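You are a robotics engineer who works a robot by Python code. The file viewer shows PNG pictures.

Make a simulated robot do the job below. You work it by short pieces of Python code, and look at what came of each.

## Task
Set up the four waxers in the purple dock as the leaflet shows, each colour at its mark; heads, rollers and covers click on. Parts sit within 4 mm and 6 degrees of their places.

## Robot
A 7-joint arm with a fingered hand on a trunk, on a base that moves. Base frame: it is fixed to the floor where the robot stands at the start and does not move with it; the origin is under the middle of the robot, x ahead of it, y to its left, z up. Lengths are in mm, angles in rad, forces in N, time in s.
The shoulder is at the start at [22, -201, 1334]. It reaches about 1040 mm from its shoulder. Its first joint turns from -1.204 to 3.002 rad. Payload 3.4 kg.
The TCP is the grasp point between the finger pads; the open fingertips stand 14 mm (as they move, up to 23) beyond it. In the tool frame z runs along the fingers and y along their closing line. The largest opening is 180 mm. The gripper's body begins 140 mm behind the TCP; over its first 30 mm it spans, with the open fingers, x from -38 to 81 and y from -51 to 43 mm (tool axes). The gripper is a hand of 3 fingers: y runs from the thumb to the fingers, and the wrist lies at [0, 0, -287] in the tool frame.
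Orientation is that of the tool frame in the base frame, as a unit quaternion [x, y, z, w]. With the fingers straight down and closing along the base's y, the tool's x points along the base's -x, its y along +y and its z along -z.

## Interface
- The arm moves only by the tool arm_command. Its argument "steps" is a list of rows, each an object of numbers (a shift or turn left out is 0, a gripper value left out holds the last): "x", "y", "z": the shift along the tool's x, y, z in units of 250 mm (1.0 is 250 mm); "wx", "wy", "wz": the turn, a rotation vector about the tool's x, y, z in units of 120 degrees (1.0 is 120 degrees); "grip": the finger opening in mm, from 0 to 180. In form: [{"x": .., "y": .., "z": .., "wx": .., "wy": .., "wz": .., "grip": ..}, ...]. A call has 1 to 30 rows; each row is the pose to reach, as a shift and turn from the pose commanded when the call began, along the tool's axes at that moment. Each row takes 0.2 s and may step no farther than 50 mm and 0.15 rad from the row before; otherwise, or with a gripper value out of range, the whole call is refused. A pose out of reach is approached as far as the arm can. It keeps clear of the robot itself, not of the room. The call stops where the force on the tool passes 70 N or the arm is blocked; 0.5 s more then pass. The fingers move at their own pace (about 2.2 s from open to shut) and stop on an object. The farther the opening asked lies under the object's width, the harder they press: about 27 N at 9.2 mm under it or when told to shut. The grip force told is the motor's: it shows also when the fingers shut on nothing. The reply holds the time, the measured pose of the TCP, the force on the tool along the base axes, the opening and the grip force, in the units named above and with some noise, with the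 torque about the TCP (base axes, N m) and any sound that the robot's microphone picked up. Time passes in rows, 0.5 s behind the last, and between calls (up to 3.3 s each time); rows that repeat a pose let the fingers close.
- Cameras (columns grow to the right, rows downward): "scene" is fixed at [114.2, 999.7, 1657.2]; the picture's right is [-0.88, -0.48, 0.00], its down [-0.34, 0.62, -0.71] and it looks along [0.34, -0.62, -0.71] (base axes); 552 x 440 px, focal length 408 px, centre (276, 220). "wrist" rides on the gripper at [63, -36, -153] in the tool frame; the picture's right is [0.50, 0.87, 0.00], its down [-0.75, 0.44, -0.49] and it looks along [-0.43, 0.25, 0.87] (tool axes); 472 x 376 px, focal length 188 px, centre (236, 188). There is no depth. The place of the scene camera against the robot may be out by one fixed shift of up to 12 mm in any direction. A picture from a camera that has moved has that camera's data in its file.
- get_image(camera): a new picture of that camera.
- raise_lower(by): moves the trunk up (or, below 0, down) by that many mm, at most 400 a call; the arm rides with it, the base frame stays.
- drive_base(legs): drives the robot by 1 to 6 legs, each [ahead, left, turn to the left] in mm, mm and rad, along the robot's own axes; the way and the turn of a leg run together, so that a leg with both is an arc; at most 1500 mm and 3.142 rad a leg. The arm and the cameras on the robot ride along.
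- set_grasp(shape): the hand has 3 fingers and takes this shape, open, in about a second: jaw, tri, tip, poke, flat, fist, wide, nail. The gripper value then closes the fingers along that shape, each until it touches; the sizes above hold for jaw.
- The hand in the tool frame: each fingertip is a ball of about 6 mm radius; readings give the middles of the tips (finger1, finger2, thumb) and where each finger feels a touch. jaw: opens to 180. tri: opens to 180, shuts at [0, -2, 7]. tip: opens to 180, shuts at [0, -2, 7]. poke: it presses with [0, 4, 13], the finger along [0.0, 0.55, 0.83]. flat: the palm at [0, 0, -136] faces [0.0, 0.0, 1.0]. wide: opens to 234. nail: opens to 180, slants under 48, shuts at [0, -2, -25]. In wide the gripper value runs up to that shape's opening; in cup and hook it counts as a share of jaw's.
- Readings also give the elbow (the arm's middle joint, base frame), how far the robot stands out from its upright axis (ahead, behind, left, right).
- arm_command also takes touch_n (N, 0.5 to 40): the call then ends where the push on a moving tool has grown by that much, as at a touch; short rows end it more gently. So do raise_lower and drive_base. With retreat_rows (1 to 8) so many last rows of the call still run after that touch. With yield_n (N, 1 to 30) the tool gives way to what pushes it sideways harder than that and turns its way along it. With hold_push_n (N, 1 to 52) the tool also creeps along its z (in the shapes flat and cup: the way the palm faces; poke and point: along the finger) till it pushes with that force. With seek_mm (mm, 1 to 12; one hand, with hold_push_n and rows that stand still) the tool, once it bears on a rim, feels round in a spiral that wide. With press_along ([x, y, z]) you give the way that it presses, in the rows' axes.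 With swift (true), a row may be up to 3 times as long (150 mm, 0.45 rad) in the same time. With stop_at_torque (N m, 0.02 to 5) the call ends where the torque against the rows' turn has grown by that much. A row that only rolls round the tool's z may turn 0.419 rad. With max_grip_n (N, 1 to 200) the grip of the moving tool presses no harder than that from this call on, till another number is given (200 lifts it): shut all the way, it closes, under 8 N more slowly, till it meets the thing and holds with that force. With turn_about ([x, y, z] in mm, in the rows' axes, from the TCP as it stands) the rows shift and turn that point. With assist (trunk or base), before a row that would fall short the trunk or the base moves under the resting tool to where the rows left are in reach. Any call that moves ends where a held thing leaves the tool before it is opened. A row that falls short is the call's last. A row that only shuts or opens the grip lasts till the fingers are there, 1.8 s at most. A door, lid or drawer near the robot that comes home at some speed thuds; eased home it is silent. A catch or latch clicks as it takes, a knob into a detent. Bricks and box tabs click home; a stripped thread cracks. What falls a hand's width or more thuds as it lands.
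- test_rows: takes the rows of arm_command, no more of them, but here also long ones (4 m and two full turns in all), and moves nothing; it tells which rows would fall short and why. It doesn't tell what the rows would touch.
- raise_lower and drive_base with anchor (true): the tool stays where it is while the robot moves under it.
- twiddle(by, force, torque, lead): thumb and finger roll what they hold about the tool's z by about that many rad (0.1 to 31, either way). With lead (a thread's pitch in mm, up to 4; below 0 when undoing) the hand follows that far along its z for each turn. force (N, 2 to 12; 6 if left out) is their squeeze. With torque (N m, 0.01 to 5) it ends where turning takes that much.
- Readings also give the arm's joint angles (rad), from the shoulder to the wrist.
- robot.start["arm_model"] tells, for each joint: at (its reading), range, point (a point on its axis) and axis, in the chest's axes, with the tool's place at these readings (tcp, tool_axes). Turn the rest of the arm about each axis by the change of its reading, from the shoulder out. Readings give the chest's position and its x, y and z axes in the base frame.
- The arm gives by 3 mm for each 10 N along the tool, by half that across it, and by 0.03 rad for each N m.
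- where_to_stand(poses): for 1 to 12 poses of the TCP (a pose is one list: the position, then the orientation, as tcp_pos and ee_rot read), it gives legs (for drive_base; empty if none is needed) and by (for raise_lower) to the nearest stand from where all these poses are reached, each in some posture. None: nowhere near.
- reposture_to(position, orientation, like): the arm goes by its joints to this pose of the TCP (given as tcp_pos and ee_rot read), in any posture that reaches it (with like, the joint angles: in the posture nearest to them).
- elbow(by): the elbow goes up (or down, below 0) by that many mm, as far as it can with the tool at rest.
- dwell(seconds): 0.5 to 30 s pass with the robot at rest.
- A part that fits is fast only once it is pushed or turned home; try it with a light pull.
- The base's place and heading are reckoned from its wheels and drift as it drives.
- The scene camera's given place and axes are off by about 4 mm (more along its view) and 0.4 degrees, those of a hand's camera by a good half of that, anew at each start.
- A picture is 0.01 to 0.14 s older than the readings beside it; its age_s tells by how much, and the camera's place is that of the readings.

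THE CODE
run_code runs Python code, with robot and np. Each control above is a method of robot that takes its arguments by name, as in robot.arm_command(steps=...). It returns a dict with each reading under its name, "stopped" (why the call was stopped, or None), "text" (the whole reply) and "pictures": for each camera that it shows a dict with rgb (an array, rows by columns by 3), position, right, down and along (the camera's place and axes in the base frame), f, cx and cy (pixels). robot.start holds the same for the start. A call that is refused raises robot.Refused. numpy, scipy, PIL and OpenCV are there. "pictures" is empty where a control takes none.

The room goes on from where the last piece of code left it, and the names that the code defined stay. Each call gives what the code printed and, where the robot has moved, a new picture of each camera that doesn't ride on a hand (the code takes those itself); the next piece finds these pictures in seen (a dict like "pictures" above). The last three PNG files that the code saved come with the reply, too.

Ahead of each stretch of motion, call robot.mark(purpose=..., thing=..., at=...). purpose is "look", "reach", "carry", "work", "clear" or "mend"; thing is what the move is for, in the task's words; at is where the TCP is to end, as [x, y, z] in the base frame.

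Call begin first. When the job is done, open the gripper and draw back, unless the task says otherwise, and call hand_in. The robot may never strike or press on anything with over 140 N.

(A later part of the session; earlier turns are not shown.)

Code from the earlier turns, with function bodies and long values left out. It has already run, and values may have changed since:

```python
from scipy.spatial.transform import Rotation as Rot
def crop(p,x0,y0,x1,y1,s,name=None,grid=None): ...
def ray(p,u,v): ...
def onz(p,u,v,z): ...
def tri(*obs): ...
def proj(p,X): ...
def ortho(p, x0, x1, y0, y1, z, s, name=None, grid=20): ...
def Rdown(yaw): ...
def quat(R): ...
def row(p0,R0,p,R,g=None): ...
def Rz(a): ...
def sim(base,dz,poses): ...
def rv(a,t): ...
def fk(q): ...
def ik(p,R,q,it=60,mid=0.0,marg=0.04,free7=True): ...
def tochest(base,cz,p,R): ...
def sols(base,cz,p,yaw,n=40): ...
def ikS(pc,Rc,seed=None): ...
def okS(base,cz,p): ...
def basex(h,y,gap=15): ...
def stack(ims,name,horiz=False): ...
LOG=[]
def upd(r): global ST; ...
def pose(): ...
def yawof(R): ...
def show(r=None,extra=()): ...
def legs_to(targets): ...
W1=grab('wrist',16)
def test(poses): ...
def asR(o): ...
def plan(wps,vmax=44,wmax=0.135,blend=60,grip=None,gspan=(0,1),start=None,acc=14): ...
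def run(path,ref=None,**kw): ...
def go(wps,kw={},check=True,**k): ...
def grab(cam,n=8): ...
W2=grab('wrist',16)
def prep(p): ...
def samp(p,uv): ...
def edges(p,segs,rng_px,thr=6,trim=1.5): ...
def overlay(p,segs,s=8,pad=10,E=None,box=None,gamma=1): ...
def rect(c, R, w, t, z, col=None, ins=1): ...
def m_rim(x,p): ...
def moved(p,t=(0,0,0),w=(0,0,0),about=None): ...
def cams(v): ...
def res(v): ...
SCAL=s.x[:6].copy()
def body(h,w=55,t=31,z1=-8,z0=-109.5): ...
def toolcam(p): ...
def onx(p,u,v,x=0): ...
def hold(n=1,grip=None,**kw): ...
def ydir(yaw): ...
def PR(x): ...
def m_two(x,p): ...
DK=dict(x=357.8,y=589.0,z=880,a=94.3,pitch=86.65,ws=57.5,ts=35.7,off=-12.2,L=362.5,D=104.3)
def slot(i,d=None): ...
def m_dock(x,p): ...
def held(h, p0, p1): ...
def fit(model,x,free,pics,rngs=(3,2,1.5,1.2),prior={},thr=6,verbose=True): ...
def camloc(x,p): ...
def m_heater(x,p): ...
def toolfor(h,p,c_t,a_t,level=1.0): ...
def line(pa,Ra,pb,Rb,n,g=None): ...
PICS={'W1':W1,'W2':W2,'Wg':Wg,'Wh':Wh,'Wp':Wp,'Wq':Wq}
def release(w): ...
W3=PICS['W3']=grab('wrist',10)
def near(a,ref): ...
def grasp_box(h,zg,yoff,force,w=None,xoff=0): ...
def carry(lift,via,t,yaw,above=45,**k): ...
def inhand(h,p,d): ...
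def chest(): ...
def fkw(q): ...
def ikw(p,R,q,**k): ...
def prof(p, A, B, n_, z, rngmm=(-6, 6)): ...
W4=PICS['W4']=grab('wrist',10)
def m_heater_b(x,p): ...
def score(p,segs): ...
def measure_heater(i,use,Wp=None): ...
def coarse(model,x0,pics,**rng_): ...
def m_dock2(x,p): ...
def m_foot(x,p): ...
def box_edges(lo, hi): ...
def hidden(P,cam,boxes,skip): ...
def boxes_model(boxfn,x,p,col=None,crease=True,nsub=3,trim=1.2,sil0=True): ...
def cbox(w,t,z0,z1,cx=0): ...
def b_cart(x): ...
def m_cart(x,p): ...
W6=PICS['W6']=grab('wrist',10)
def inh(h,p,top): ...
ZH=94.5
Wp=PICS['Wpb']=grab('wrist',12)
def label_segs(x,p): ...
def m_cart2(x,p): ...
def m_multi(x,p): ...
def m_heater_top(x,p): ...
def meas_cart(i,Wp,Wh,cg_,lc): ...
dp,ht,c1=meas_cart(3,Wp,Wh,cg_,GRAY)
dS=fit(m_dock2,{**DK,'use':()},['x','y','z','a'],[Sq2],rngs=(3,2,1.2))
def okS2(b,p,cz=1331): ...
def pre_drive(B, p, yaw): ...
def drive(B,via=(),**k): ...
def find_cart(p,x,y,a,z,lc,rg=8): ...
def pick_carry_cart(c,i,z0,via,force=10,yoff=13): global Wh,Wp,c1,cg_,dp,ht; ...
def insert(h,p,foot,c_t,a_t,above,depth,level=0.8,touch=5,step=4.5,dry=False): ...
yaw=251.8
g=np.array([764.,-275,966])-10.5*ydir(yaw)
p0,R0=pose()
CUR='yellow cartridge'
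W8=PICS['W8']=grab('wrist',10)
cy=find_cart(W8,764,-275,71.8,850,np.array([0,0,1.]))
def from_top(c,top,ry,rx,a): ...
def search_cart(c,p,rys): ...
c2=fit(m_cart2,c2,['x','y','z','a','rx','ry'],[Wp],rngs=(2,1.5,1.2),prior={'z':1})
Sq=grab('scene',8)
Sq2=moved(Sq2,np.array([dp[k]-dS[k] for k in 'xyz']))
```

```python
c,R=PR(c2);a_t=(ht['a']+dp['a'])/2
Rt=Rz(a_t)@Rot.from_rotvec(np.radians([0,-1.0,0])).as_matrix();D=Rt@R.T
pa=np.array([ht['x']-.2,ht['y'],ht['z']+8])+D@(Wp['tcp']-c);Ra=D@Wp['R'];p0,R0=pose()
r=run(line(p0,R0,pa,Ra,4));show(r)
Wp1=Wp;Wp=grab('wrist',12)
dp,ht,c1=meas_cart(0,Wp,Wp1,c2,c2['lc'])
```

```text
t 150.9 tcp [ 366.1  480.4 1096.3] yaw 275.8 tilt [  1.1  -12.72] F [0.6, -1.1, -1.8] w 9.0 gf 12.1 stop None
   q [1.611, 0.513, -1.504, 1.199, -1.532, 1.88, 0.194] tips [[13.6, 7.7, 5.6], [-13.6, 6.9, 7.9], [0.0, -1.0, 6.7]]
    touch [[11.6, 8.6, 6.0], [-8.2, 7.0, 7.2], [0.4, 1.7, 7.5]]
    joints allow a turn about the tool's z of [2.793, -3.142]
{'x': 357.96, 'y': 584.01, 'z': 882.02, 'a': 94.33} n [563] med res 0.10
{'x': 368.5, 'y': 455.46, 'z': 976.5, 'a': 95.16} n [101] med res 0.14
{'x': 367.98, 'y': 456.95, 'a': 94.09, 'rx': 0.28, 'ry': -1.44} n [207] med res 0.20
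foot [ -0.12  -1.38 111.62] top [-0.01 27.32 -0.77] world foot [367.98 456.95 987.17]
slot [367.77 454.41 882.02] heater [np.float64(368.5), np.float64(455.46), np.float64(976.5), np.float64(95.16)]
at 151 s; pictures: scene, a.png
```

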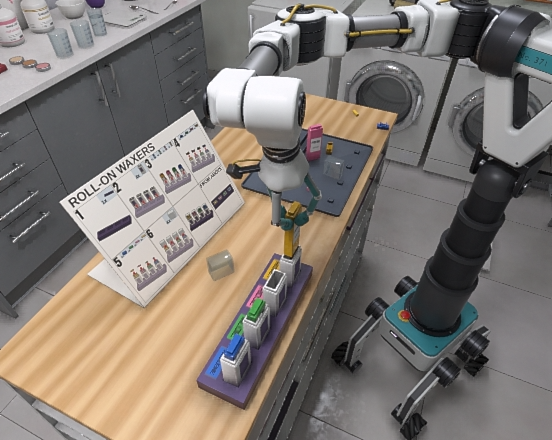

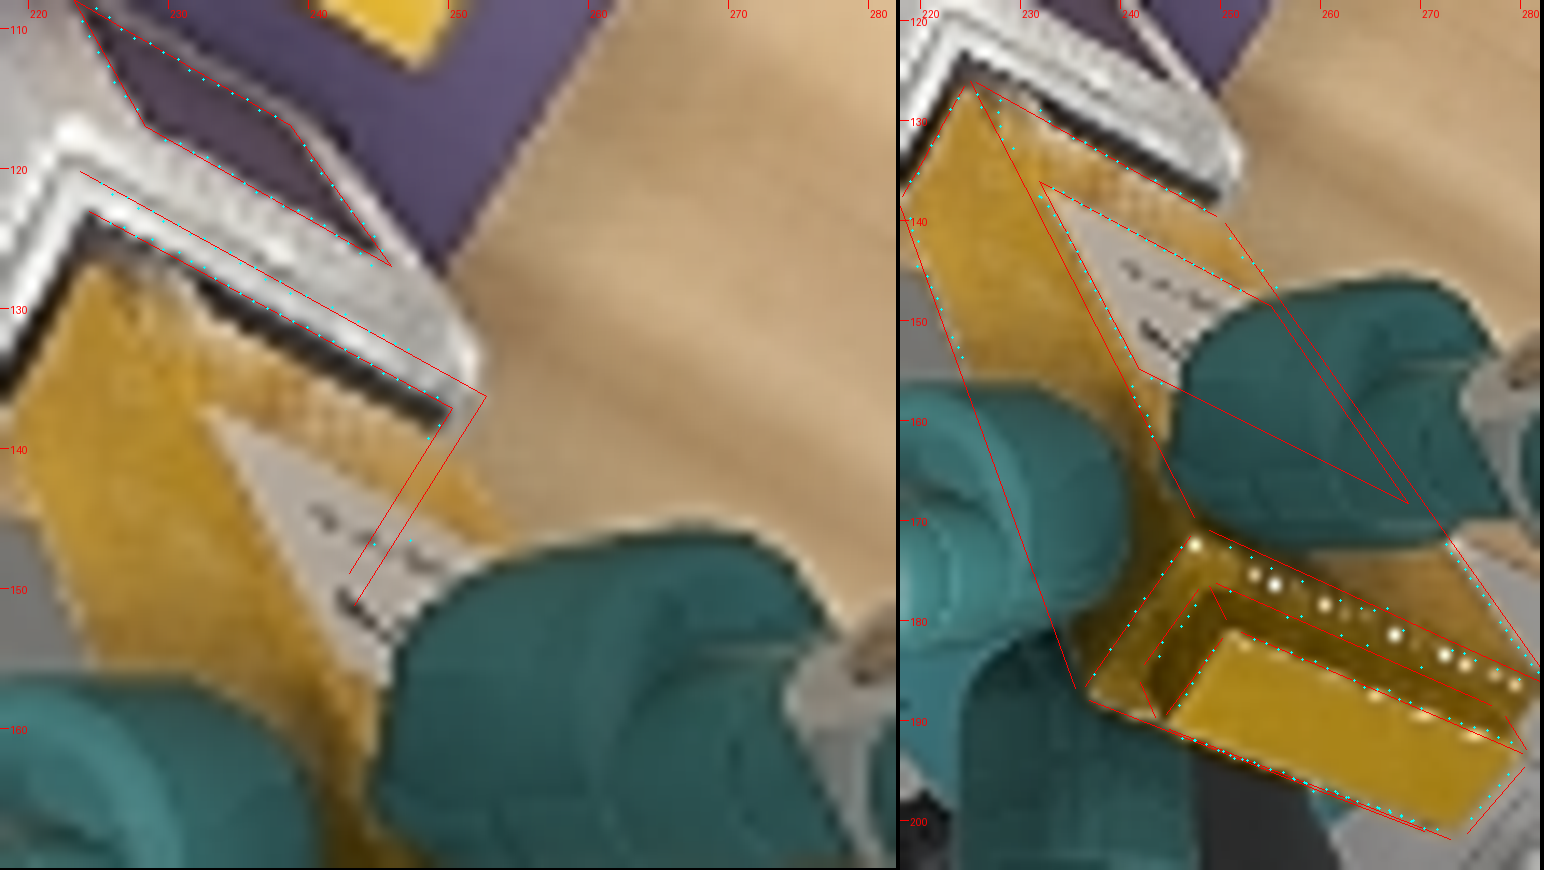

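```python
r=insert(c1,Wp,[0,0,0],[ht['x']-.1,ht['y']-.4,ht['z']],(ht['a']+dp['a'])/2,5,106,level=1.0,touch=5,step=5)
Wq=grab('wrist',8);Sq=grab('scene',6);stack([crop(Wq,205,105,300,210,8,None,10),crop(Sq,265,215,320,295,10,None,10)],'a.png',True)
```

```text
shift [-0.61  0.78 -6.3 ] aim xy [365.49 481.18] rim at z 1085.0002041163225
t 156.6 tcp [365.  480.3 988.1] yaw 276.2 tilt [  1.67 -13.92] F [-1.1, 0.7, -0.7] w 8.7 gf 12.2 stop stopped in row 25: the force on the tool changed by as much as was asked; the commanded pose now lies on the row's line, as far along as the tool got
   q [1.548, 0.487, -1.696, 1.162, -1.506, 1.679, 0.162] tips [[13.6, 7.7, 5.6], [-13.6, 6.9, 7.9], [0.0, -1.0, 6.7]]
    touch [[11.0, 8.8, 6.2], [-8.6, 6.7, 6.7], [-0.5, 1.4, 7.4]]
    joints allow a turn about the tool's z of [2.793, -3.142]
    stopped in row 25 the force on the tool changed by as much as was asked; the commanded pose now lies on the row's line, as far along as the tool got
at 157 s; pictures: scene, a.png
```

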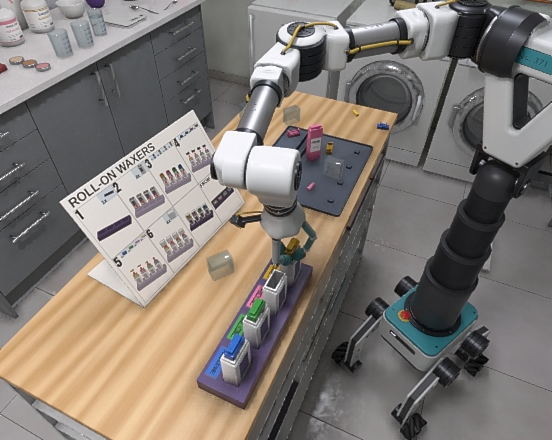

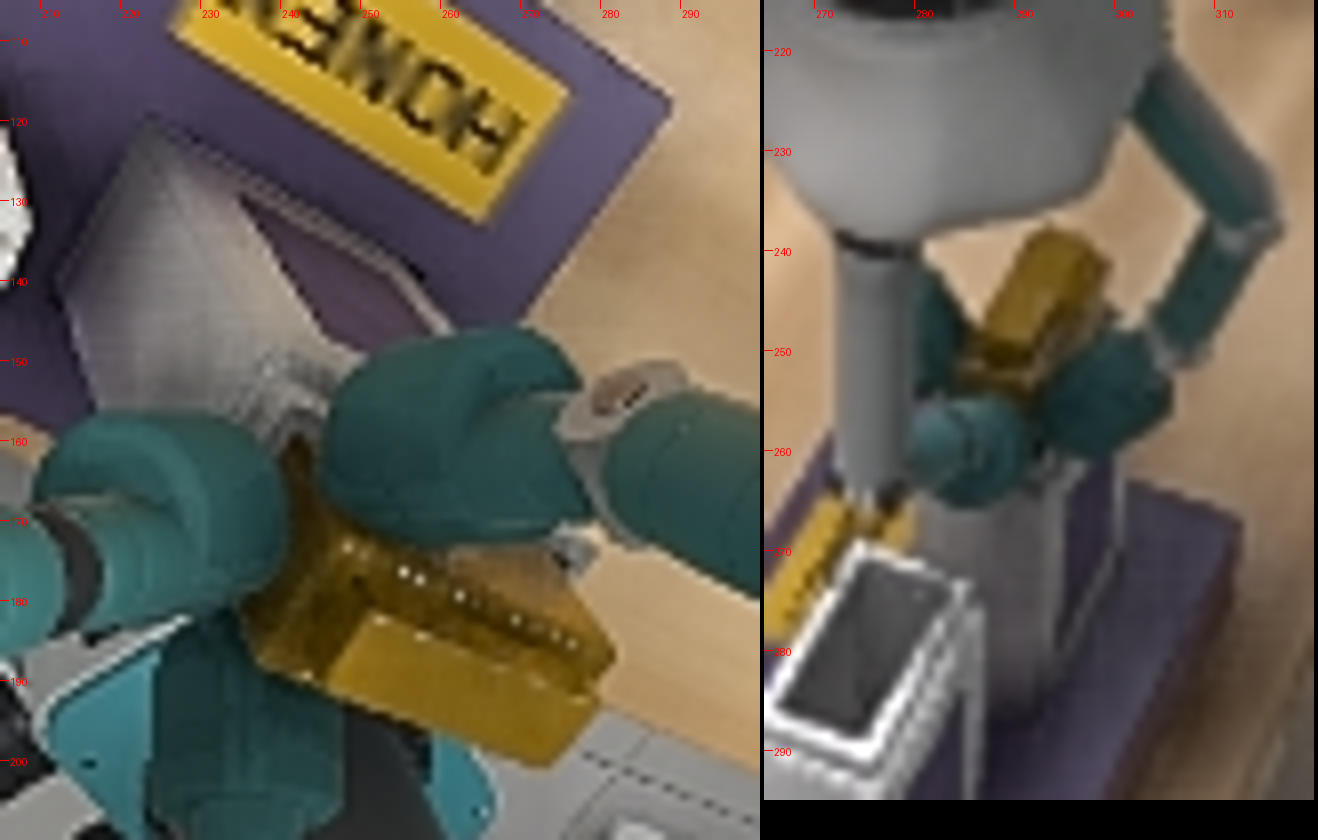

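```python
robot.mark(purpose='clear',thing=CUR,at=[365,478,1050])
p0,R0=pose()
r=run([(p0+[0,0,1.5],R0,28),(p0+[0,0,3],R0,28),(p0+[0,0,4],R0,28)]);show(r)
PICS['Wry']=grab('wrist',8)
yaw=232;g=np.array([540.,-38,968])-13.5*ydir(yaw)
p0,R0=pose()
CUR='pink cartridge';robot.mark(purpose='reach',thing=CUR,at=g.tolist())
go([(p0+[0,3,65],R0,40),((500,190,1060),255,140),(g+[0,0,90],yaw,36),(g+[0,0,52],yaw)],vmax=46,wmax=.14,acc=15,grip=42,gspan=(.4,1))
W9=PICS['W9']=grab('wrist',10);crop(W9,0,0,472,376,3,'a.png',20)
cp=find_cart(W9,540,-38,52,852,np.array([0,1.,0]))
```

```text
t 157.8 tcp [366.2 480.3 991.5] yaw 276.2 tilt [  1.68 -14.03] F [-0.9, -0.2, -0.1] w 32.5 gf 0.0 stop None
   q [1.552, 0.487, -1.695, 1.162, -1.504, 1.682, 0.161] tips [[22.8, 12.8, 7.0], [-20.2, 11.4, 6.7], [-0.4, -19.9, 7.2]]
    joints allow a turn about the tool's z of [2.793, -3.142]
t 162.3 tcp [ 549.6  -25.6 1018.6] yaw 232.2 tilt [-0.04 -0.11] F [0.2, -0.8, -0.4] w 42.5 gf 0.0 stop None
   q [1.553, 2.189, -1.616, 2.171, -1.604, 1.511, 0.241] tips [[22.8, 14.3, 7.3], [-23.7, 13.6, 7.7], [-0.3, -27.2, 7.7]]
    joints allow a turn about the tool's z of [2.793, -3.142]
{'x': 541.29, 'y': -38.47, 'a': 52.21} n [150] med res 0.22
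at 162 s; pictures: scene, a.png, b.png
```

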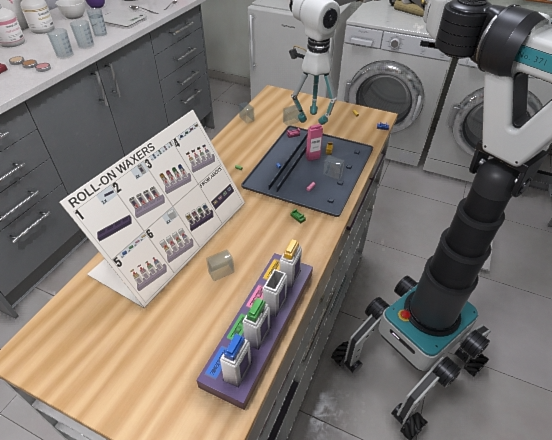

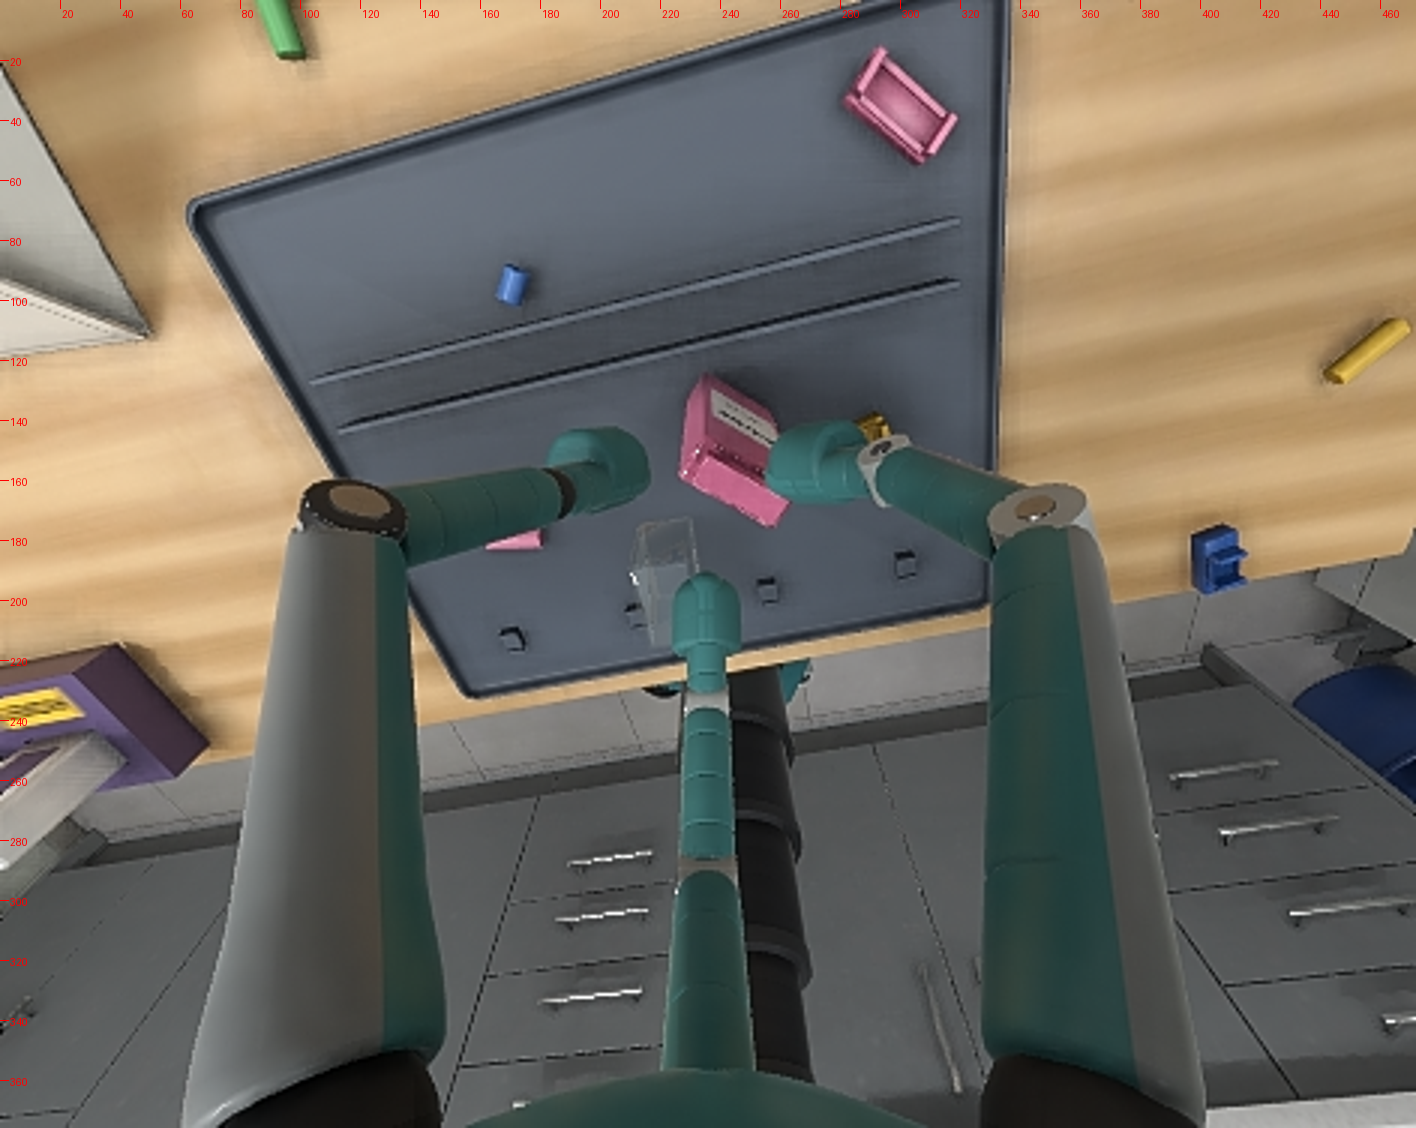

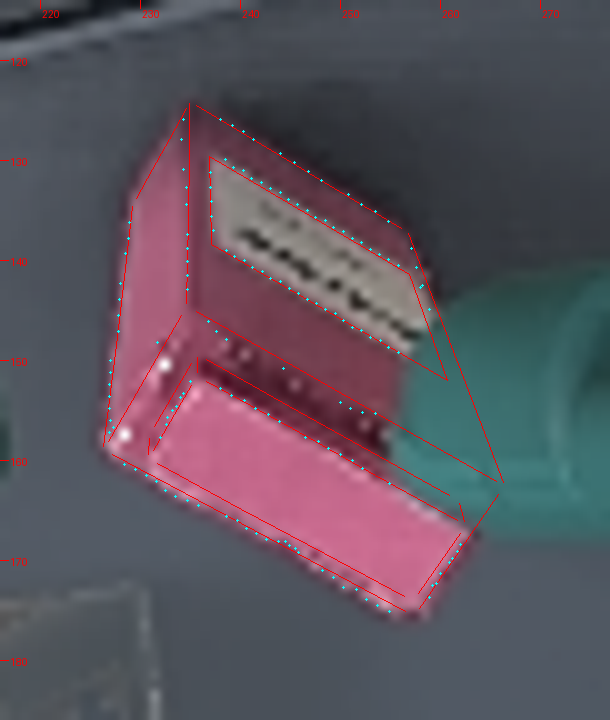

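```python
def grasp_box(h,zg,yoff,force,ask=0,w=None,xoff=0,yaw=None):
    p0,R0=pose();yaw=near(h['a'],yawof(R0)) if yaw is None else yaw
    g=np.array([h['x'],h['y'],zg])-Rdown(yaw)@[xoff,yoff,0]
    dz=p0[2]-zg
    go([(g+[0,0,dz*0.6],yaw),(g,yaw)],vmax=22,acc=8,blend=20,grip=w,check=False)
    r=hold(1,grip=ask,max_grip_n=force)
    return grab('wrist',6)
Wh=grasp_box(cp,852+117,12,15,ask=13)
cg_=coarse(m_cart2,{**cp,'rx':0,'ry':0},[Wh],x=(3,1),y=(3,1))
cg_=fit(m_cart2,cg_,['x','y','a','rx','ry'],[Wh],rngs=(1.5,1.2),prior={'rx':1,'ry':1});inh(cg_,Wh,116)
overlay(Wh,m_cart2(cg_,Wh),10,E=cg_['_E'][0]).save('b.png')
```

```text
t 163.8 tcp [545.6 -30.8 972.4] yaw 232.2 tilt [-0.04 -0.11] F [0.2, -0.1, -0.2] w 42.5 gf 0.0 stop None
   q [1.553, 2.183, -1.759, 2.161, -1.684, 1.393, 0.244] tips [[22.8, 14.3, 7.3], [-23.7, 13.6, 7.7], [-0.3, -27.2, 7.7]]
    joints allow a turn about the tool's z of [2.793, -3.142]
t 165.1 tcp [545.1 -29.6 973. ] yaw 232.2 tilt [-0.04 -0.11] F [-0.2, 0.9, 0.8] w 25.2 gf 13.4 stop None
   q [1.553, 2.183, -1.761, 2.162, -1.686, 1.391, 0.246] tips [[15.4, 7.2, 6.0], [-12.7, 8.0, 5.7], [0.6, -15.1, 4.5]]
    mean force [-0.21, -0.08, 0.06]
    touch [[10.6, 7.9, 6.2], [-8.5, 7.0, 6.3], [-0.3, -10.8, 4.7]]
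    joints allow a turn about the tool's z of [2.793, -3.142]
{'x': 540.64, 'y': -38.55, 'a': 51.23, 'rx': -0.99, 'ry': 0.26} n [172] med res 0.32
foot [  1.89   9.58 121.02] top [-0.04  9.23  5.04] world foot [540.64 -38.55 852.  ]
at 165 s; pictures: scene, b.png
```

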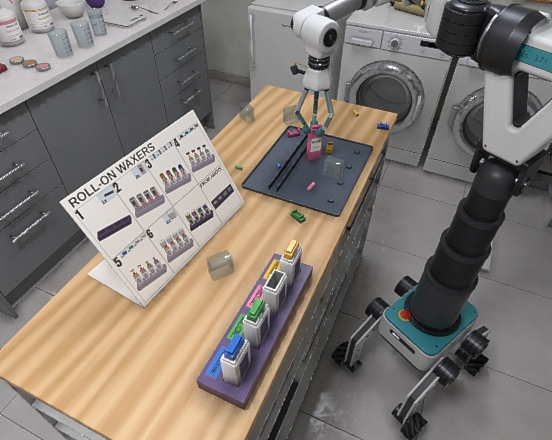

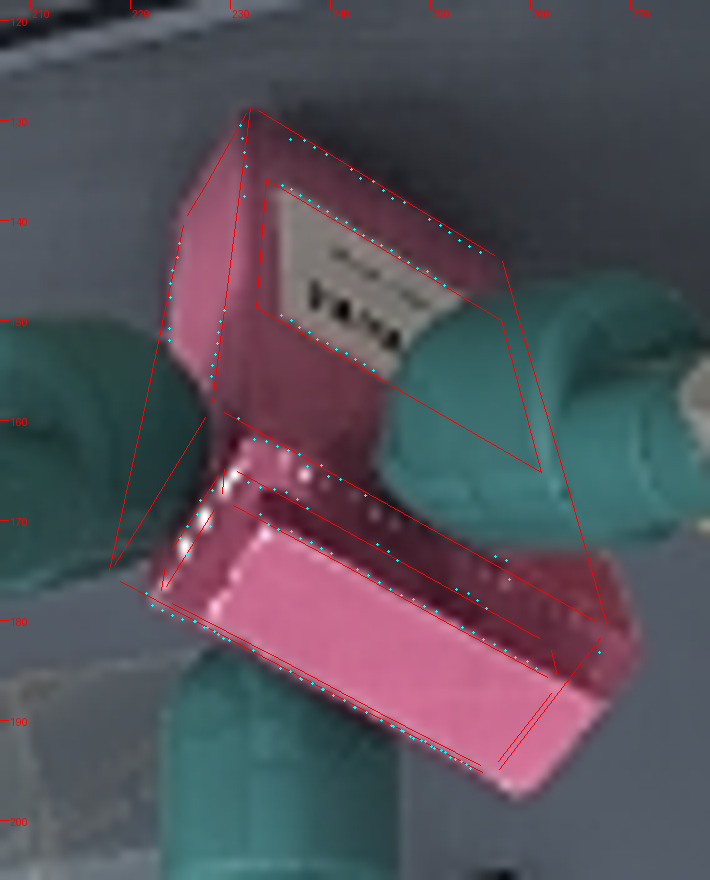

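```python
c_=coarse(m_cart2,{**cg_,'rx':0,'ry':0,'z':855},[Wh],x=(4,1),y=(4,1),z=(3,1.5))
c_=fit(m_cart2,c_,['x','y','z','a','rx','ry'],[Wh],rngs=(1.5,1.2),prior={'rx':1,'ry':1});inh(c_,Wh,116)
overlay(Wh,m_cart2(c_,Wh),10,E=c_['_E'][0]).save('b.png')
for k in ('W9',):
    c9=fit(m_cart2,cp,['x','y','z','a'],[W9],rngs=(1.5,1.2))
for l in LOG[-4:]:
    print(l['tcp_pos'],l['chest position'],l['robot x, y, heading'],(np.array(l['chest position'])+np.array(l['chest axes']).T@fk(np.array(l['joint angles']))[0]).round(1))
```

```text
{'x': 541.93, 'y': -39.06, 'z': 860.32, 'a': 50.74, 'rx': -0.03, 'ry': -0.29} n [174] med res 0.19
foot [  3.23   9.21 112.7 ] top [ 3.23 10.01 -3.3 ] world foot [541.93 -39.06 860.32]
{'x': 542.52, 'y': -38.59, 'z': 856.18, 'a': 52.02} n [153] med res 0.17
[366.2, 480.3, 991.5] [14.0, 14.0, 1330.3] [7.1, 4.1, 1.163] [360.4 480.9 994.4]
[549.6, -25.6, 1018.6] [14.8, 8.7, 1330.0] [7.0, 4.0, 1.163] [ 543.2  -25.8 1023.4]
[545.6, -30.8, 972.4] [14.2, 7.9, 1332.8] [7.1, 4.1, 1.163] [540.1 -30.3 977.3]
[545.1, -29.6, 973.0] [14.3, 7.8, 1332.7] [7.0, 4.1, 1.163] [540.  -30.3 976.5]
at 165 s; pictures: b.png
```

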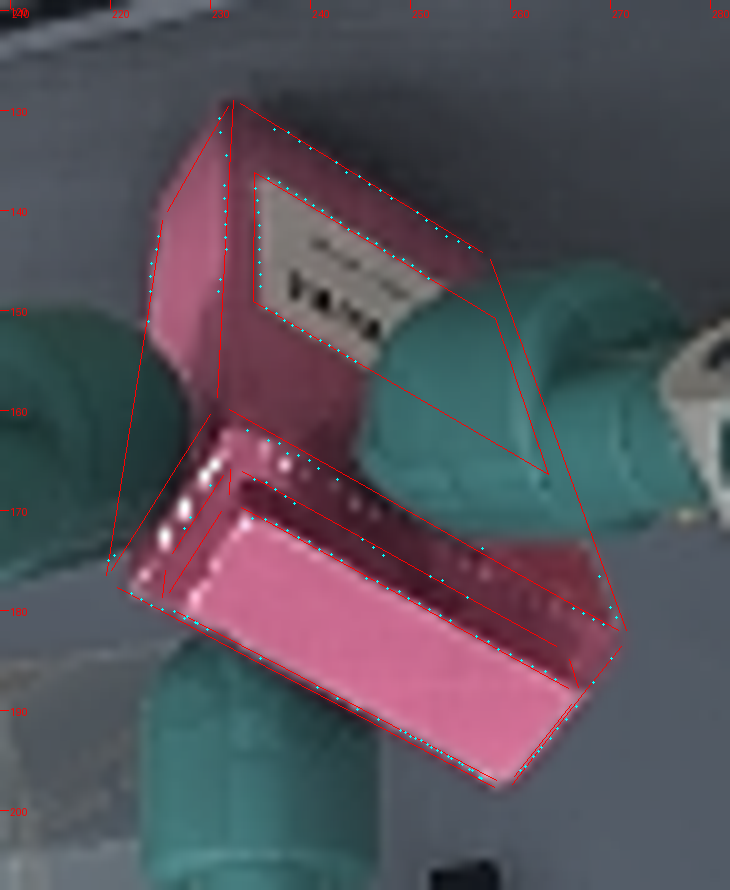

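```python
cg_=coarse(m_cart2,{**c_,'z':856.5,'rx':0,'ry':0},[Wh],x=(3,.75),y=(3,.75))
cg_=fit(m_cart2,cg_,['x','y','a','rx','ry'],[Wh],rngs=(1.5,1.2),prior={'rx':1,'ry':1});inh(cg_,Wh,116)
f=Wh['R'].T@(PR(cg_)[0]-Wh['tcp'])
t=slot(1)+[0,0,ZH+10]-Rdown(274.5)@[f[0],f[1]-1,f[2]]
robot.mark(purpose='carry',thing=CUR,at=[t[0],t[1],990])
p0,R0=pose()
go([(np.r_[p0[:2],1080],R0,50),((450,380,1140),262,120),(t+[0,0,36],274.5,36),(t,274.5)],vmax=46,wmax=.14,acc=15)
Wp=PICS['Wpp']=grab('wrist',12)
dp,ht,c1=meas_cart(1,Wp,Wh,cg_,cp['lc'])
```

```text
{'x': 541.59, 'y': -38.46, 'a': 50.37, 'rx': -0.43, 'ry': -1.46} n [182] med res 0.24
foot [  2.58   8.94 116.52] top [ 1.7  12.08  0.56] world foot [541.59 -38.46 856.5 ]
t 169.9 tcp [ 360.6  548.4 1104.4] yaw 274.4 tilt [0.22 0.24] F [0.1, 0.8, -0.9] w 24.3 gf 14.8 stop None
   q [1.592, 0.496, -1.419, 1.176, -1.632, 1.717, 0.197] tips [[15.0, 9.4, 6.3], [-11.6, 7.7, 5.2], [-0.1, -12.7, 4.7]]
    touch [[10.8, 9.0, 6.0], [-9.5, 7.9, 5.7], [-0.1, -9.2, 4.7]]
    joints allow a turn about the tool's z of [2.793, -3.142]
{'x': 358.39, 'y': 586.29, 'z': 881.15, 'a': 94.25} n [637] med res 0.10
{'x': 361.84, 'y': 542.49, 'z': 975.65, 'a': 94.36} n [95] med res 0.14
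{'x': 362.85, 'y': 544.56, 'a': 94.31, 'rx': -0.22, 'ry': -3.59} n [189] med res 0.19
foot [  1.47   4.45 116.53] top [ 1.51 11.26  0.73] world foot [362.85 544.56 987.86]
slot [361.6  543.09 881.15] heater [np.float64(361.84), np.float64(542.49), np.float64(975.65), np.float64(94.36)]
at 170 s; pictures: scene, a.png
```

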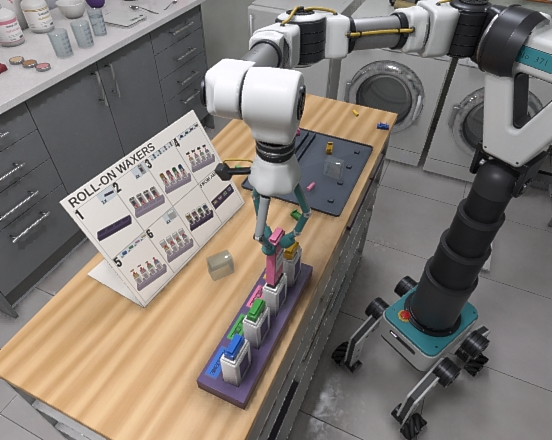

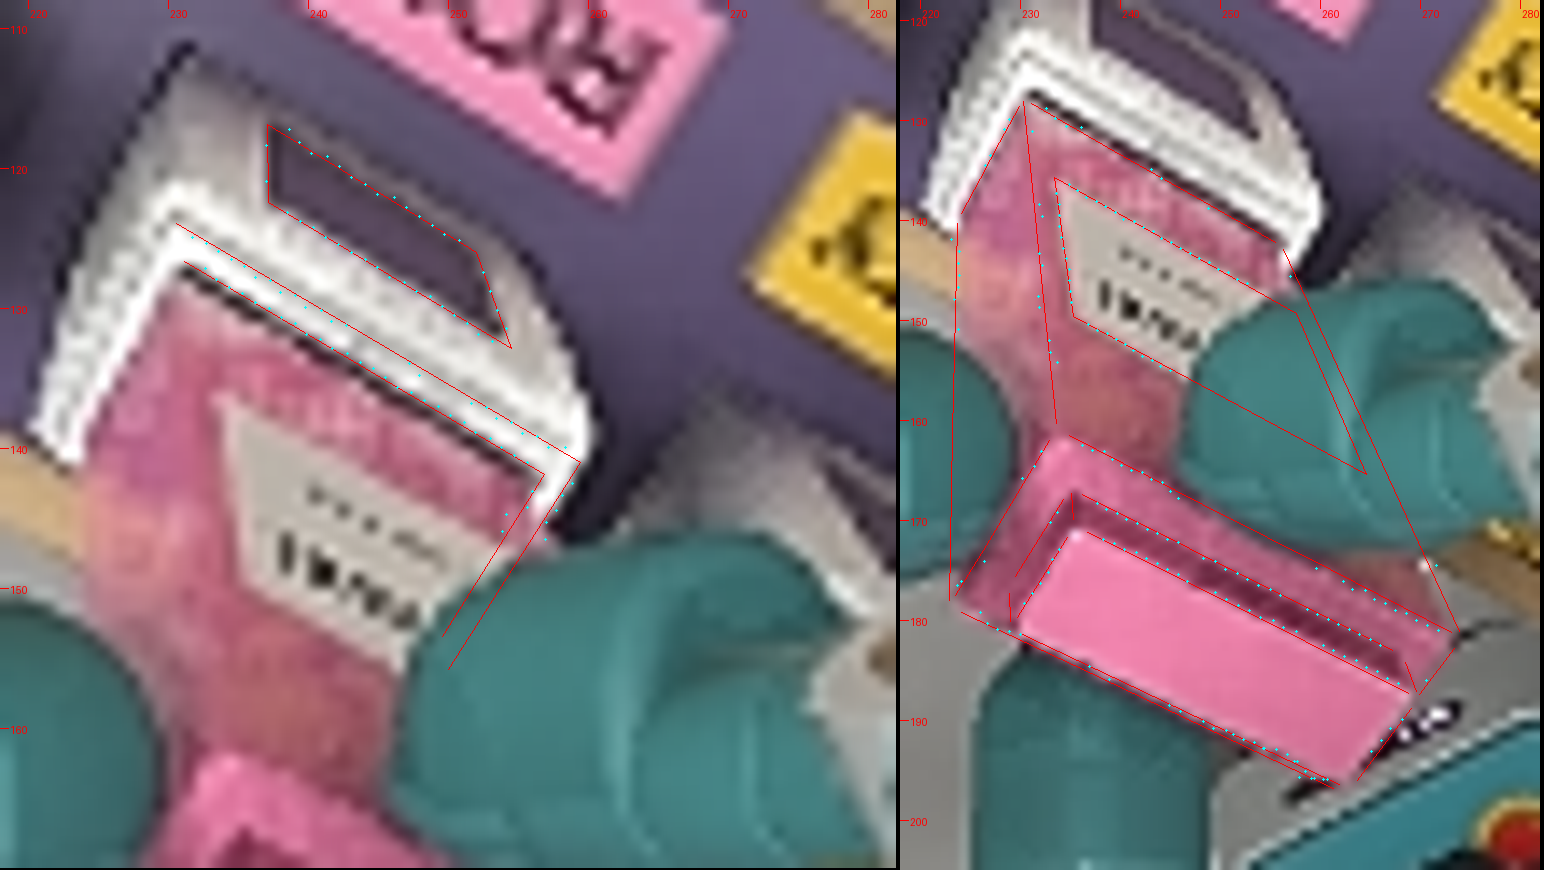

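```python
r=insert(c1,Wp,[0,0,0],[ht['x'],ht['y'],ht['z']],ht['a'],5,108,level=0.95,touch=5,step=5)
stack([crop(W9,275,10,325,60,11,None,10),crop(W9,388,165,428,205,13,None,10),crop(PICS['Wp'],355,152,405,195,11,None,10)],'a.png',True)
stack([crop(W9,155,80,185,110,14,None,10),crop(W9,435,100,472,135,13,None,10),crop(W6,410,138,447,172,13,None,10),crop(W6,278,110,306,136,14,None,10)],'b.png',True)
```

```text
shift [-1.12  4.86 -7.64] aim xy [359.48 553.26] rim at z 1091.7560044473842
t 175.7 tcp [358.2 555.3 989.4] yaw 274.5 tilt [ 0.13 -3.2 ] F [0.5, 0.1, 0.5] w 24.4 gf 14.9 stop stopped in row 25: the force on the tool changed by as much as was asked; the commanded pose now lies on the row's line, as far along as the tool got
   q [1.45, 0.438, -1.477, 1.068, -1.686, 1.604, 0.148] tips [[15.0, 9.4, 6.3], [-11.8, 8.8, 6.5], [-0.1, -12.7, 4.7]]
    touch [[10.8, 9.1, 6.5], [-8.9, 9.0, 6.0], [0.1, -8.7, 5.5]]
    joints allow a turn about the tool's z of [2.793, -3.142]
    stopped in row 25 the force on the tool changed by as much as was asked; the commanded pose now lies on the row's line, as far along as the tool got
at 176 s; pictures: scene, a.png, b.png
```

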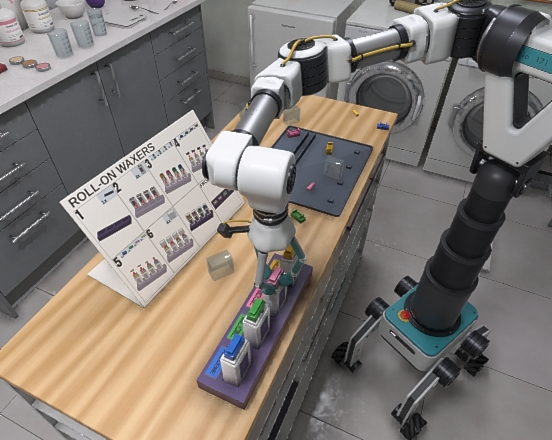

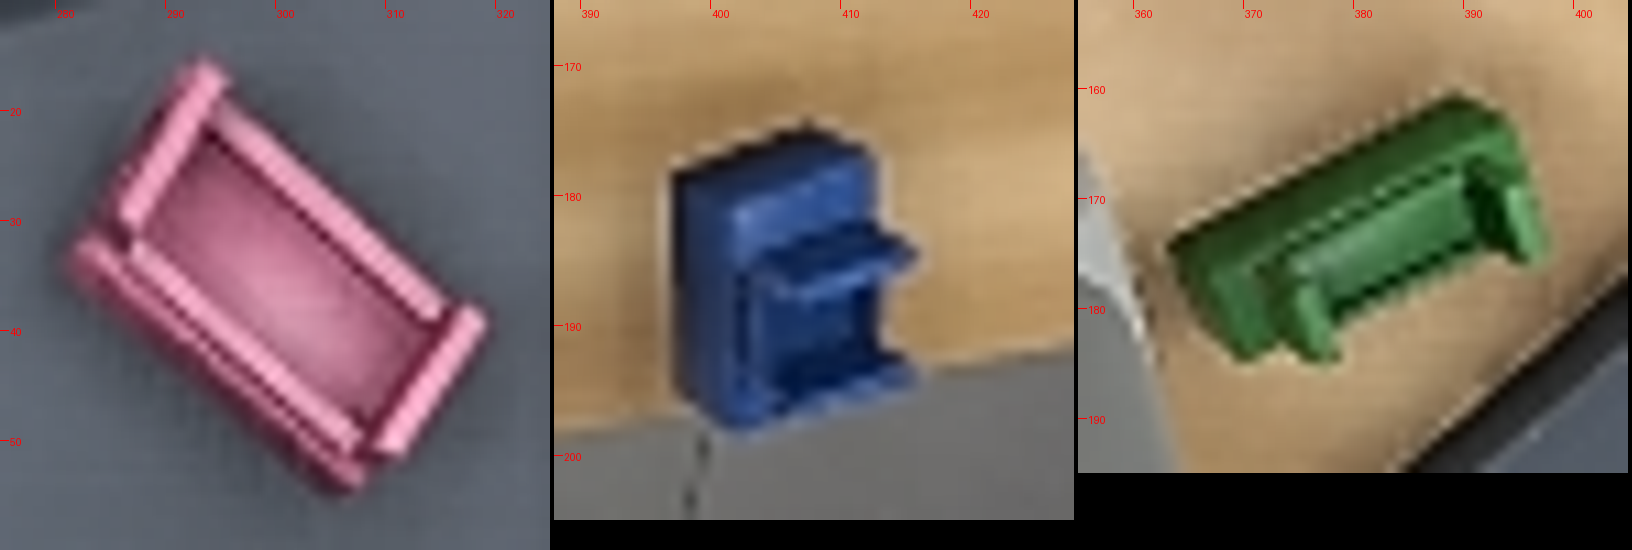

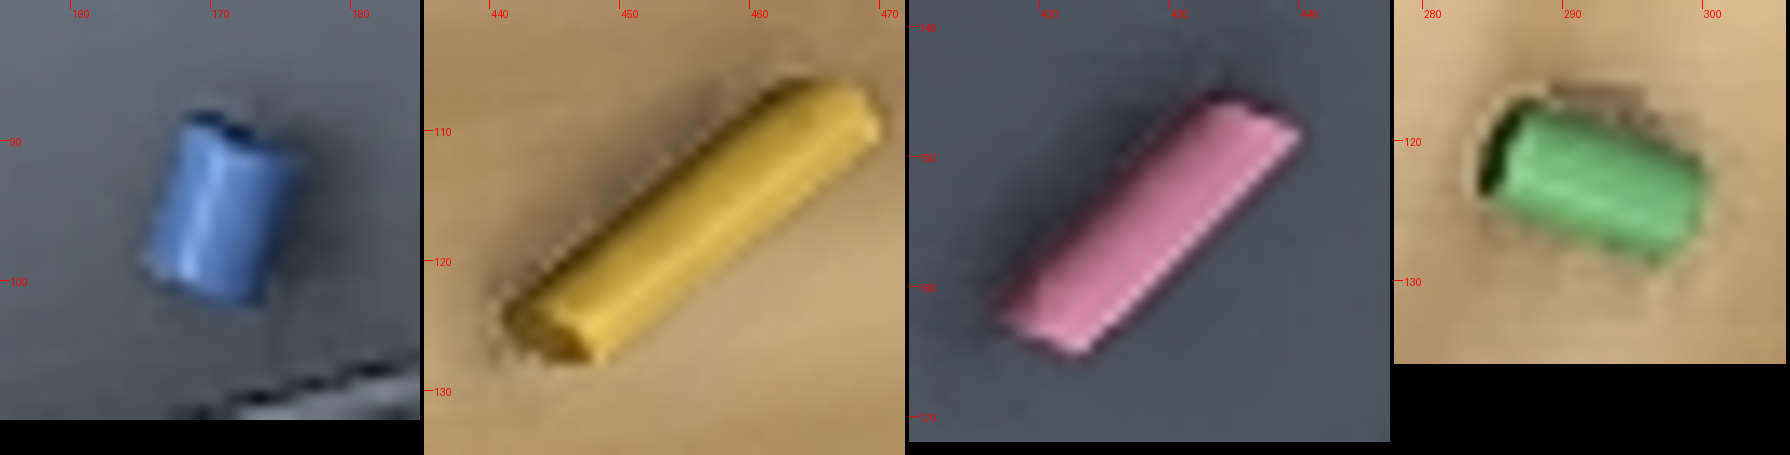

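```python
def b_head(x):
    h=x['h'];B=[cbox(x['w'],x['t'],0,h)]
    for s in(1,-1): B.append(cbox(x['e'],x['te'],h,h+x['he'],s*(x['L']+x['e'])/2))
    for s in(1,-1):
        lo,hi=cbox(x['L'],x['lw'],h,h+x['lh']);d=np.array([0,s*(x['tr']+x['lw'])/2,0]);B.append((lo+d,hi+d))
    return B
def m_head(x,p): return boxes_model(b_head,x,p,nsub=2,trim=0.8)
HH=dict(w=42.5,t=20,h=11,e=3,te=16,he=12,lw=2.5,lh=3,tr=12)
for p,uvs,z in ((W9,[(293.5,16),(286.5,29.5),(318.5,39),(310.5,50.5)],876),(W9,[(404,186.5),(415,184.5),(405,197),(415.5,194)],873),(PICS['Wp'],[(375,178),(377.5,184),(394.5,169.5),(397,175)],873),(W2,[(447,25.5),(460.5,23),(434.5,65),(447.5,62)],876)):
    P=np.array([onz(p,*uv,z) for uv in uvs]);d=(P[2]+P[3]-P[0]-P[1])/2;print(P.mean(0),np.linalg.norm(d),np.degrees(np.arctan2(d[1],d[0]))%180,np.linalg.norm(P[0]-P[1]))
def m_roll(x,p):
    c,R=PR(x);u=R[:,0];v=p['position']-c;v=v-u*(v@u);v/=np.linalg.norm(v);n=np.cross(u,v);r=x['d']/2;o=[]
    for s in(1,-1): o.append((c+s*n*r-u*(x['L']/2-1),c+s*n*r+u*(x['L']/2-1)))
    for s in(1,-1):
        sg=1 if (p['position']-c-s*u*x['L']/2)@(s*u)<0 else -1
        P=[c+s*u*x['L']/2+r*(n*np.sin(t)+sg*v*np.cos(t)) for t in (-.9,0,.9)]
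        o+=[(P[0],P[1]),(P[1],P[2])]
    return o
for n,p,a,b,z in (('blue',W9,(172.5,89.7),(169,100.5),858),('yel',W9,(444.5,125.5),(467,108.5),855),('pink',W6,(420,163),(436.5,146.5),858),('green',W6,(285.5,120.5),(299,125.5),855)):
    A,B=onz(p,*a,z),onz(p,*b,z);d=B-A;print(n,(A+B)/2,np.linalg.norm(d),np.degrees(np.arctan2(d[1],d[0]))%180)
```

```text
[ 662.01 -126.55  876.  ] 40.397466604100046 50.021790308797364 14.291855680773748
[ 403.87 -332.84  873.  ] 24.20385256941563 19.560816096359474 18.7027164948217
[455.47 242.37 873.  ] 29.174608404031503 157.30636018468735 13.524549485717307
[ 513.77 -101.09  876.  ] 39.73596893808859 108.2997861567726 14.987628223809066
blue [618.29  62.38 858.  ] 16.55397501744206 144.1225190783088
yel [ 524.59 -380.53  855.  ] 33.55350912864431 132.5721785780254
pink [479.86 105.47 858.  ] 32.87690139030189 83.60278490065784
green [726.9  131.17 855.  ] 24.194353631022597 179.50810631179806
at 176 s; pictures: none, as the robot has not moved
```

```python
def multi(model,shared,inst):
    # inst: list of (picture, dict of own start values); own x,y,a are free per picture
    X=dict(shared);ps=[]
    for j,(p,d) in enumerate(inst):
        q=dict(p);q['j']=j;ps.append(q)
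        for k,v in d.items():X['%s_%d'%(k,j)]=v
    def sub(x,j):
        y={k:v for k,v in x.items() if k in shared}
        for k in inst[j][1]:y[k]=x['%s_%d'%(k,j)]
        return y
    def m(x,p):
        y=sub(x,p['j'])
        if '_all' in x:y['_all']=sub(x['_all'],p['j'])
        return model(y,p)
    return X,ps,m,sub
HH.update(te=15)
inst=[(W9,dict(x=662,y=-126.5,z=853,a=50,L=37)),(W2,dict(x=513.8,y=-101,z=853,a=108.3,L=37)),(PICS['Wp'],dict(x=455.5,y=242.4,z=850,a=157.3,L=27)),(W9,dict(x=403.9,y=-333,z=850,a=19.5,L=20)),(W4,dict(x=661,y=-125,z=853,a=50,L=37)),(W1,dict(x=456,y=240,z=850,a=157.3,L=27))]
inst=[(p,{k:v for k,v in coarse(m_head,{**HH,**d},[p],x=(4,1),y=(4,1)).items() if k in d}) for p,d in inst]
X,ps,m,sub=multi(m_head,HH,inst)
X=fit(m,X,[k for k in X if not k.startswith('z_')],ps,rngs=(1.5,1.2,1.0),prior={'lw':.5,'lh':1,'e':.5})
stack([overlay(p,m(X,p),10,4,E=e) for p,e in zip(ps[:3],X['_E'])],'a.png',True);stack([overlay(p,m(X,p),12,4,E=e) for p,e in zip(ps[3:],X['_E'][3:])],'b.png',True)
XH=X
inst=[(W9,dict(x=618.3,y=62.4,z=858,a=144,L=16.5)),(W9,dict(x=524.6,y=-380.5,z=855,a=132.6,L=34)),(W6,dict(x=479.9,y=105.5,z=858,a=83.6,L=33)),(W6,dict(x=726.9,y=131.2,z=855,a=179.5,L=24)),(W3,dict(x=726.9,y=131.2,z=855,a=179.5,L=24)),(W6,dict(x=618.3,y=62.4,z=858,a=144,L=16.5))]
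inst=[(p,{k:v for k,v in coarse(m_roll,{'d':11,**d},[p],x=(5,1),y=(5,1)).items() if k in d}) for p,d in inst]
X,ps,m,sub=multi(m_roll,dict(d=11),inst)
X=fit(m,X,[k for k in X if not k.startswith('z_')],ps,rngs=(1.5,1.2,1.0))
stack([overlay(p,m(X,p),9,4,E=e) for p,e in zip(ps,X['_E'])],'c.png',True)
```

```text
{'w': 43.02, 't': 20.34, 'h': 11.0, 'e': 3.45, 'te': 13.73, 'he': 10.29, 'lw': 2.28, 'lh': 3.13, 'tr': 12.29, 'x_0': 662.0, 'y_0': -127.61, 'a_0': 50.04, 'L_0': 35.82, 'x_1': 512.33, 'y_1': -101.57, 'a_1': 108.65, 'L_1': 35.82, 'x_2': 455.37, 'y_2': 239.4, 'a_2': 160.52, 'L_2': 26.11, 'x_3': 402.11, 'y_3': -337.94, 'a_3': 15.37, 'L_3': 16.86, 'x_4': 660.78, 'y_4': -124.4, 'a_4': 50.75, 'L_4': 36.11, 'x_5': 456.38, 'y_5': 238.86, 'a_5': 162.55, 'L_5': 25.38} n [229, 256, 107, 57, 61, 73] med res 0.19
{'d': 9.1, 'x_0': 619.2, 'y_0': 62.23, 'a_0': 148.79, 'L_0': 16.5, 'x_1': 523.45, 'y_1': -381.61, 'a_1': 136.25, 'L_1': 34.0, 'x_2': 477.67, 'y_2': 106.52, 'a_2': 83.74, 'L_2': 33.0, 'x_3': 727.9, 'y_3': 130.49, 'a_3': 180.13, 'L_3': 24.0, 'x_4': 725.96, 'y_4': 131.05, 'a_4': 176.07, 'L_4': 24.0, 'x_5': 616.04, 'y_5': 62.88, 'a_5': 153.03, 'L_5': 16.5} n [14, 47, 36, 12, 24, 8] med res 0.08
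at 176 s; pictures: a.png, b.png, c.png
```

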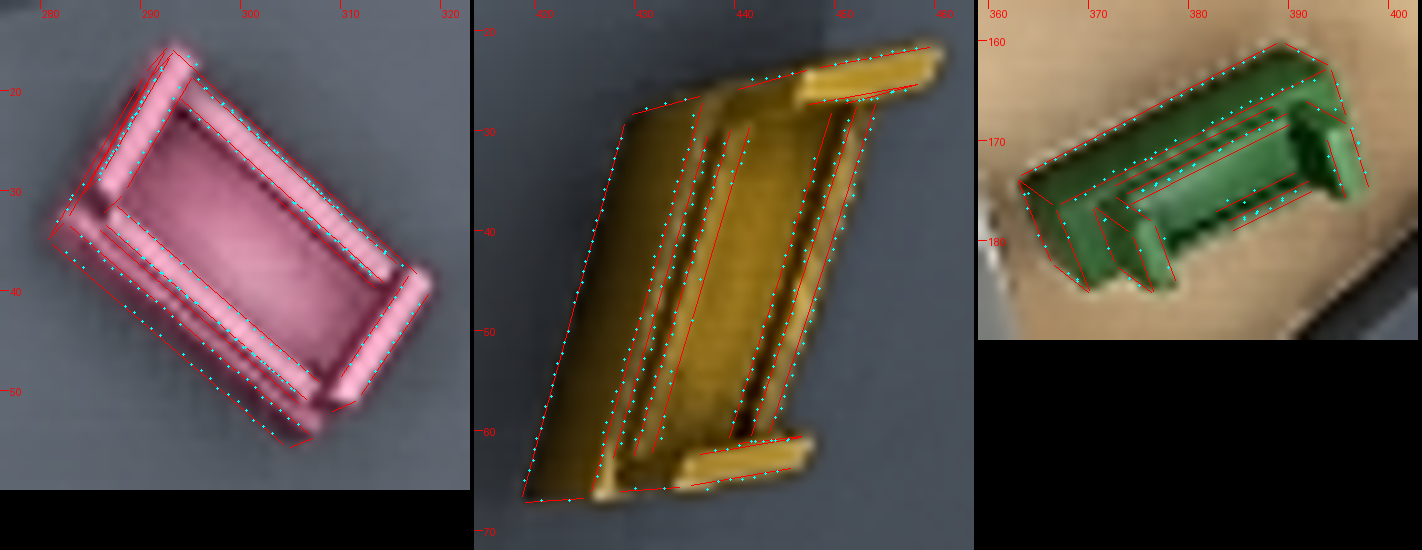

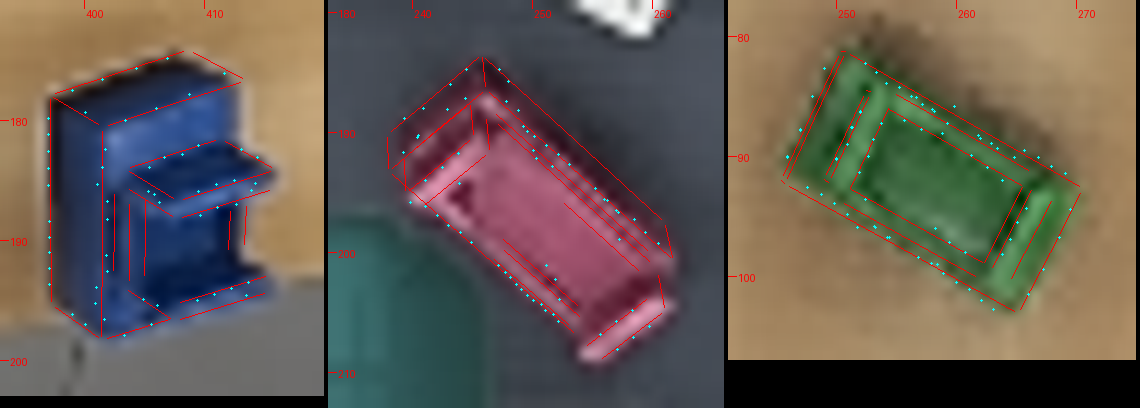

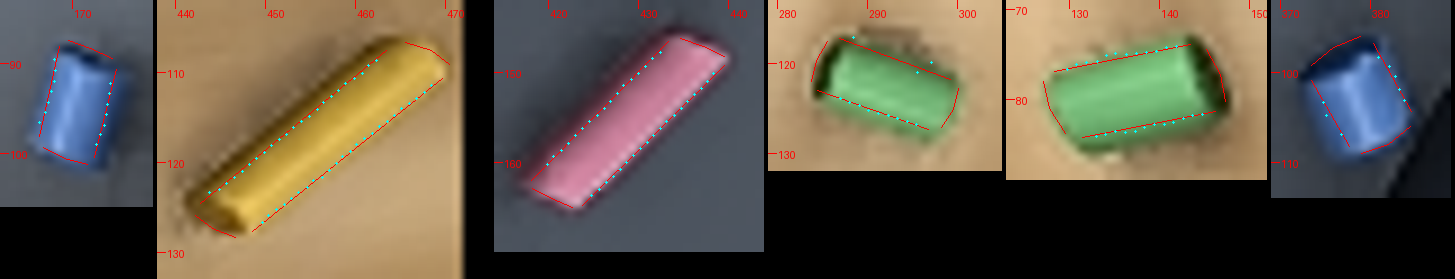

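```python
HH={k:XH[k] for k in HH};HH.update(e=3.2)
show(release(38))
PICS['Wrp']=grab('wrist',8)
yaw=341;g=np.array([455.8,239.3,864])-11*ydir(yaw)
p0,R0=pose()
CUR='green head';robot.mark(purpose='reach',thing=CUR,at=g.tolist())
go([(p0+[0,-2,55],R0,30),((425,330,1035),315,70),(g+[0,0,100],yaw,50),(g+[0,0,45],yaw)],vmax=44,acc=14,grip=44,gspan=(.3,1))
W10=PICS['W10']=grab('wrist',10);crop(W10,0,0,472,376,3,'a.png',20)
def find_head(p,x,y,a,z,L,rg=6):
    c=coarse(m_head,{**HH,'x':x,'y':y,'z':z,'a':a,'L':L},[p],x=(rg,1),y=(rg,1))
    c=fit(m_head,c,['x','y','a'],[p],rngs=(1.5,1.2,1));overlay(p,m_head(c,p),14,E=c['_E'][0]).save('b.png');return c
hd=find_head(W10,455.8,239.3,161,850,25.8)
```

```text
t 177.2 tcp [358.5 553.9 989. ] yaw 274.4 tilt [ 0.01 -3.21] F [-0.3, 0.3, -0.8] w 37.5 gf 0.1 stop None
   q [1.449, 0.438, -1.477, 1.072, -1.686, 1.604, 0.15] tips [[21.6, 13.7, 7.0], [-22.6, 14.1, 6.8], [0.4, -24.8, 7.6]]
    mean force [-0.06, -0.07, 0.61]
    joints allow a turn about the tool's z of [2.793, -3.142]
t 181.0 tcp [446.3 244.3 912.3] yaw 340.9 tilt [ 0.07 -0.09] F [0.3, 0.0, -0.3] w 43.2 gf 0.0 stop None
   q [1.253, 1.288, -1.557, 1.997, -1.787, 1.344, -0.908] tips [[24.5, 13.2, 6.4], [-24.0, 13.5, 7.2], [0.2, -28.0, 6.9]]
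    joints allow a turn about the tool's z of [3.84, -2.094]
{'x': 456.71, 'y': 236.7, 'a': 160.98} n [164] med res 0.21
at 181 s; pictures: scene, a.png, b.png
```

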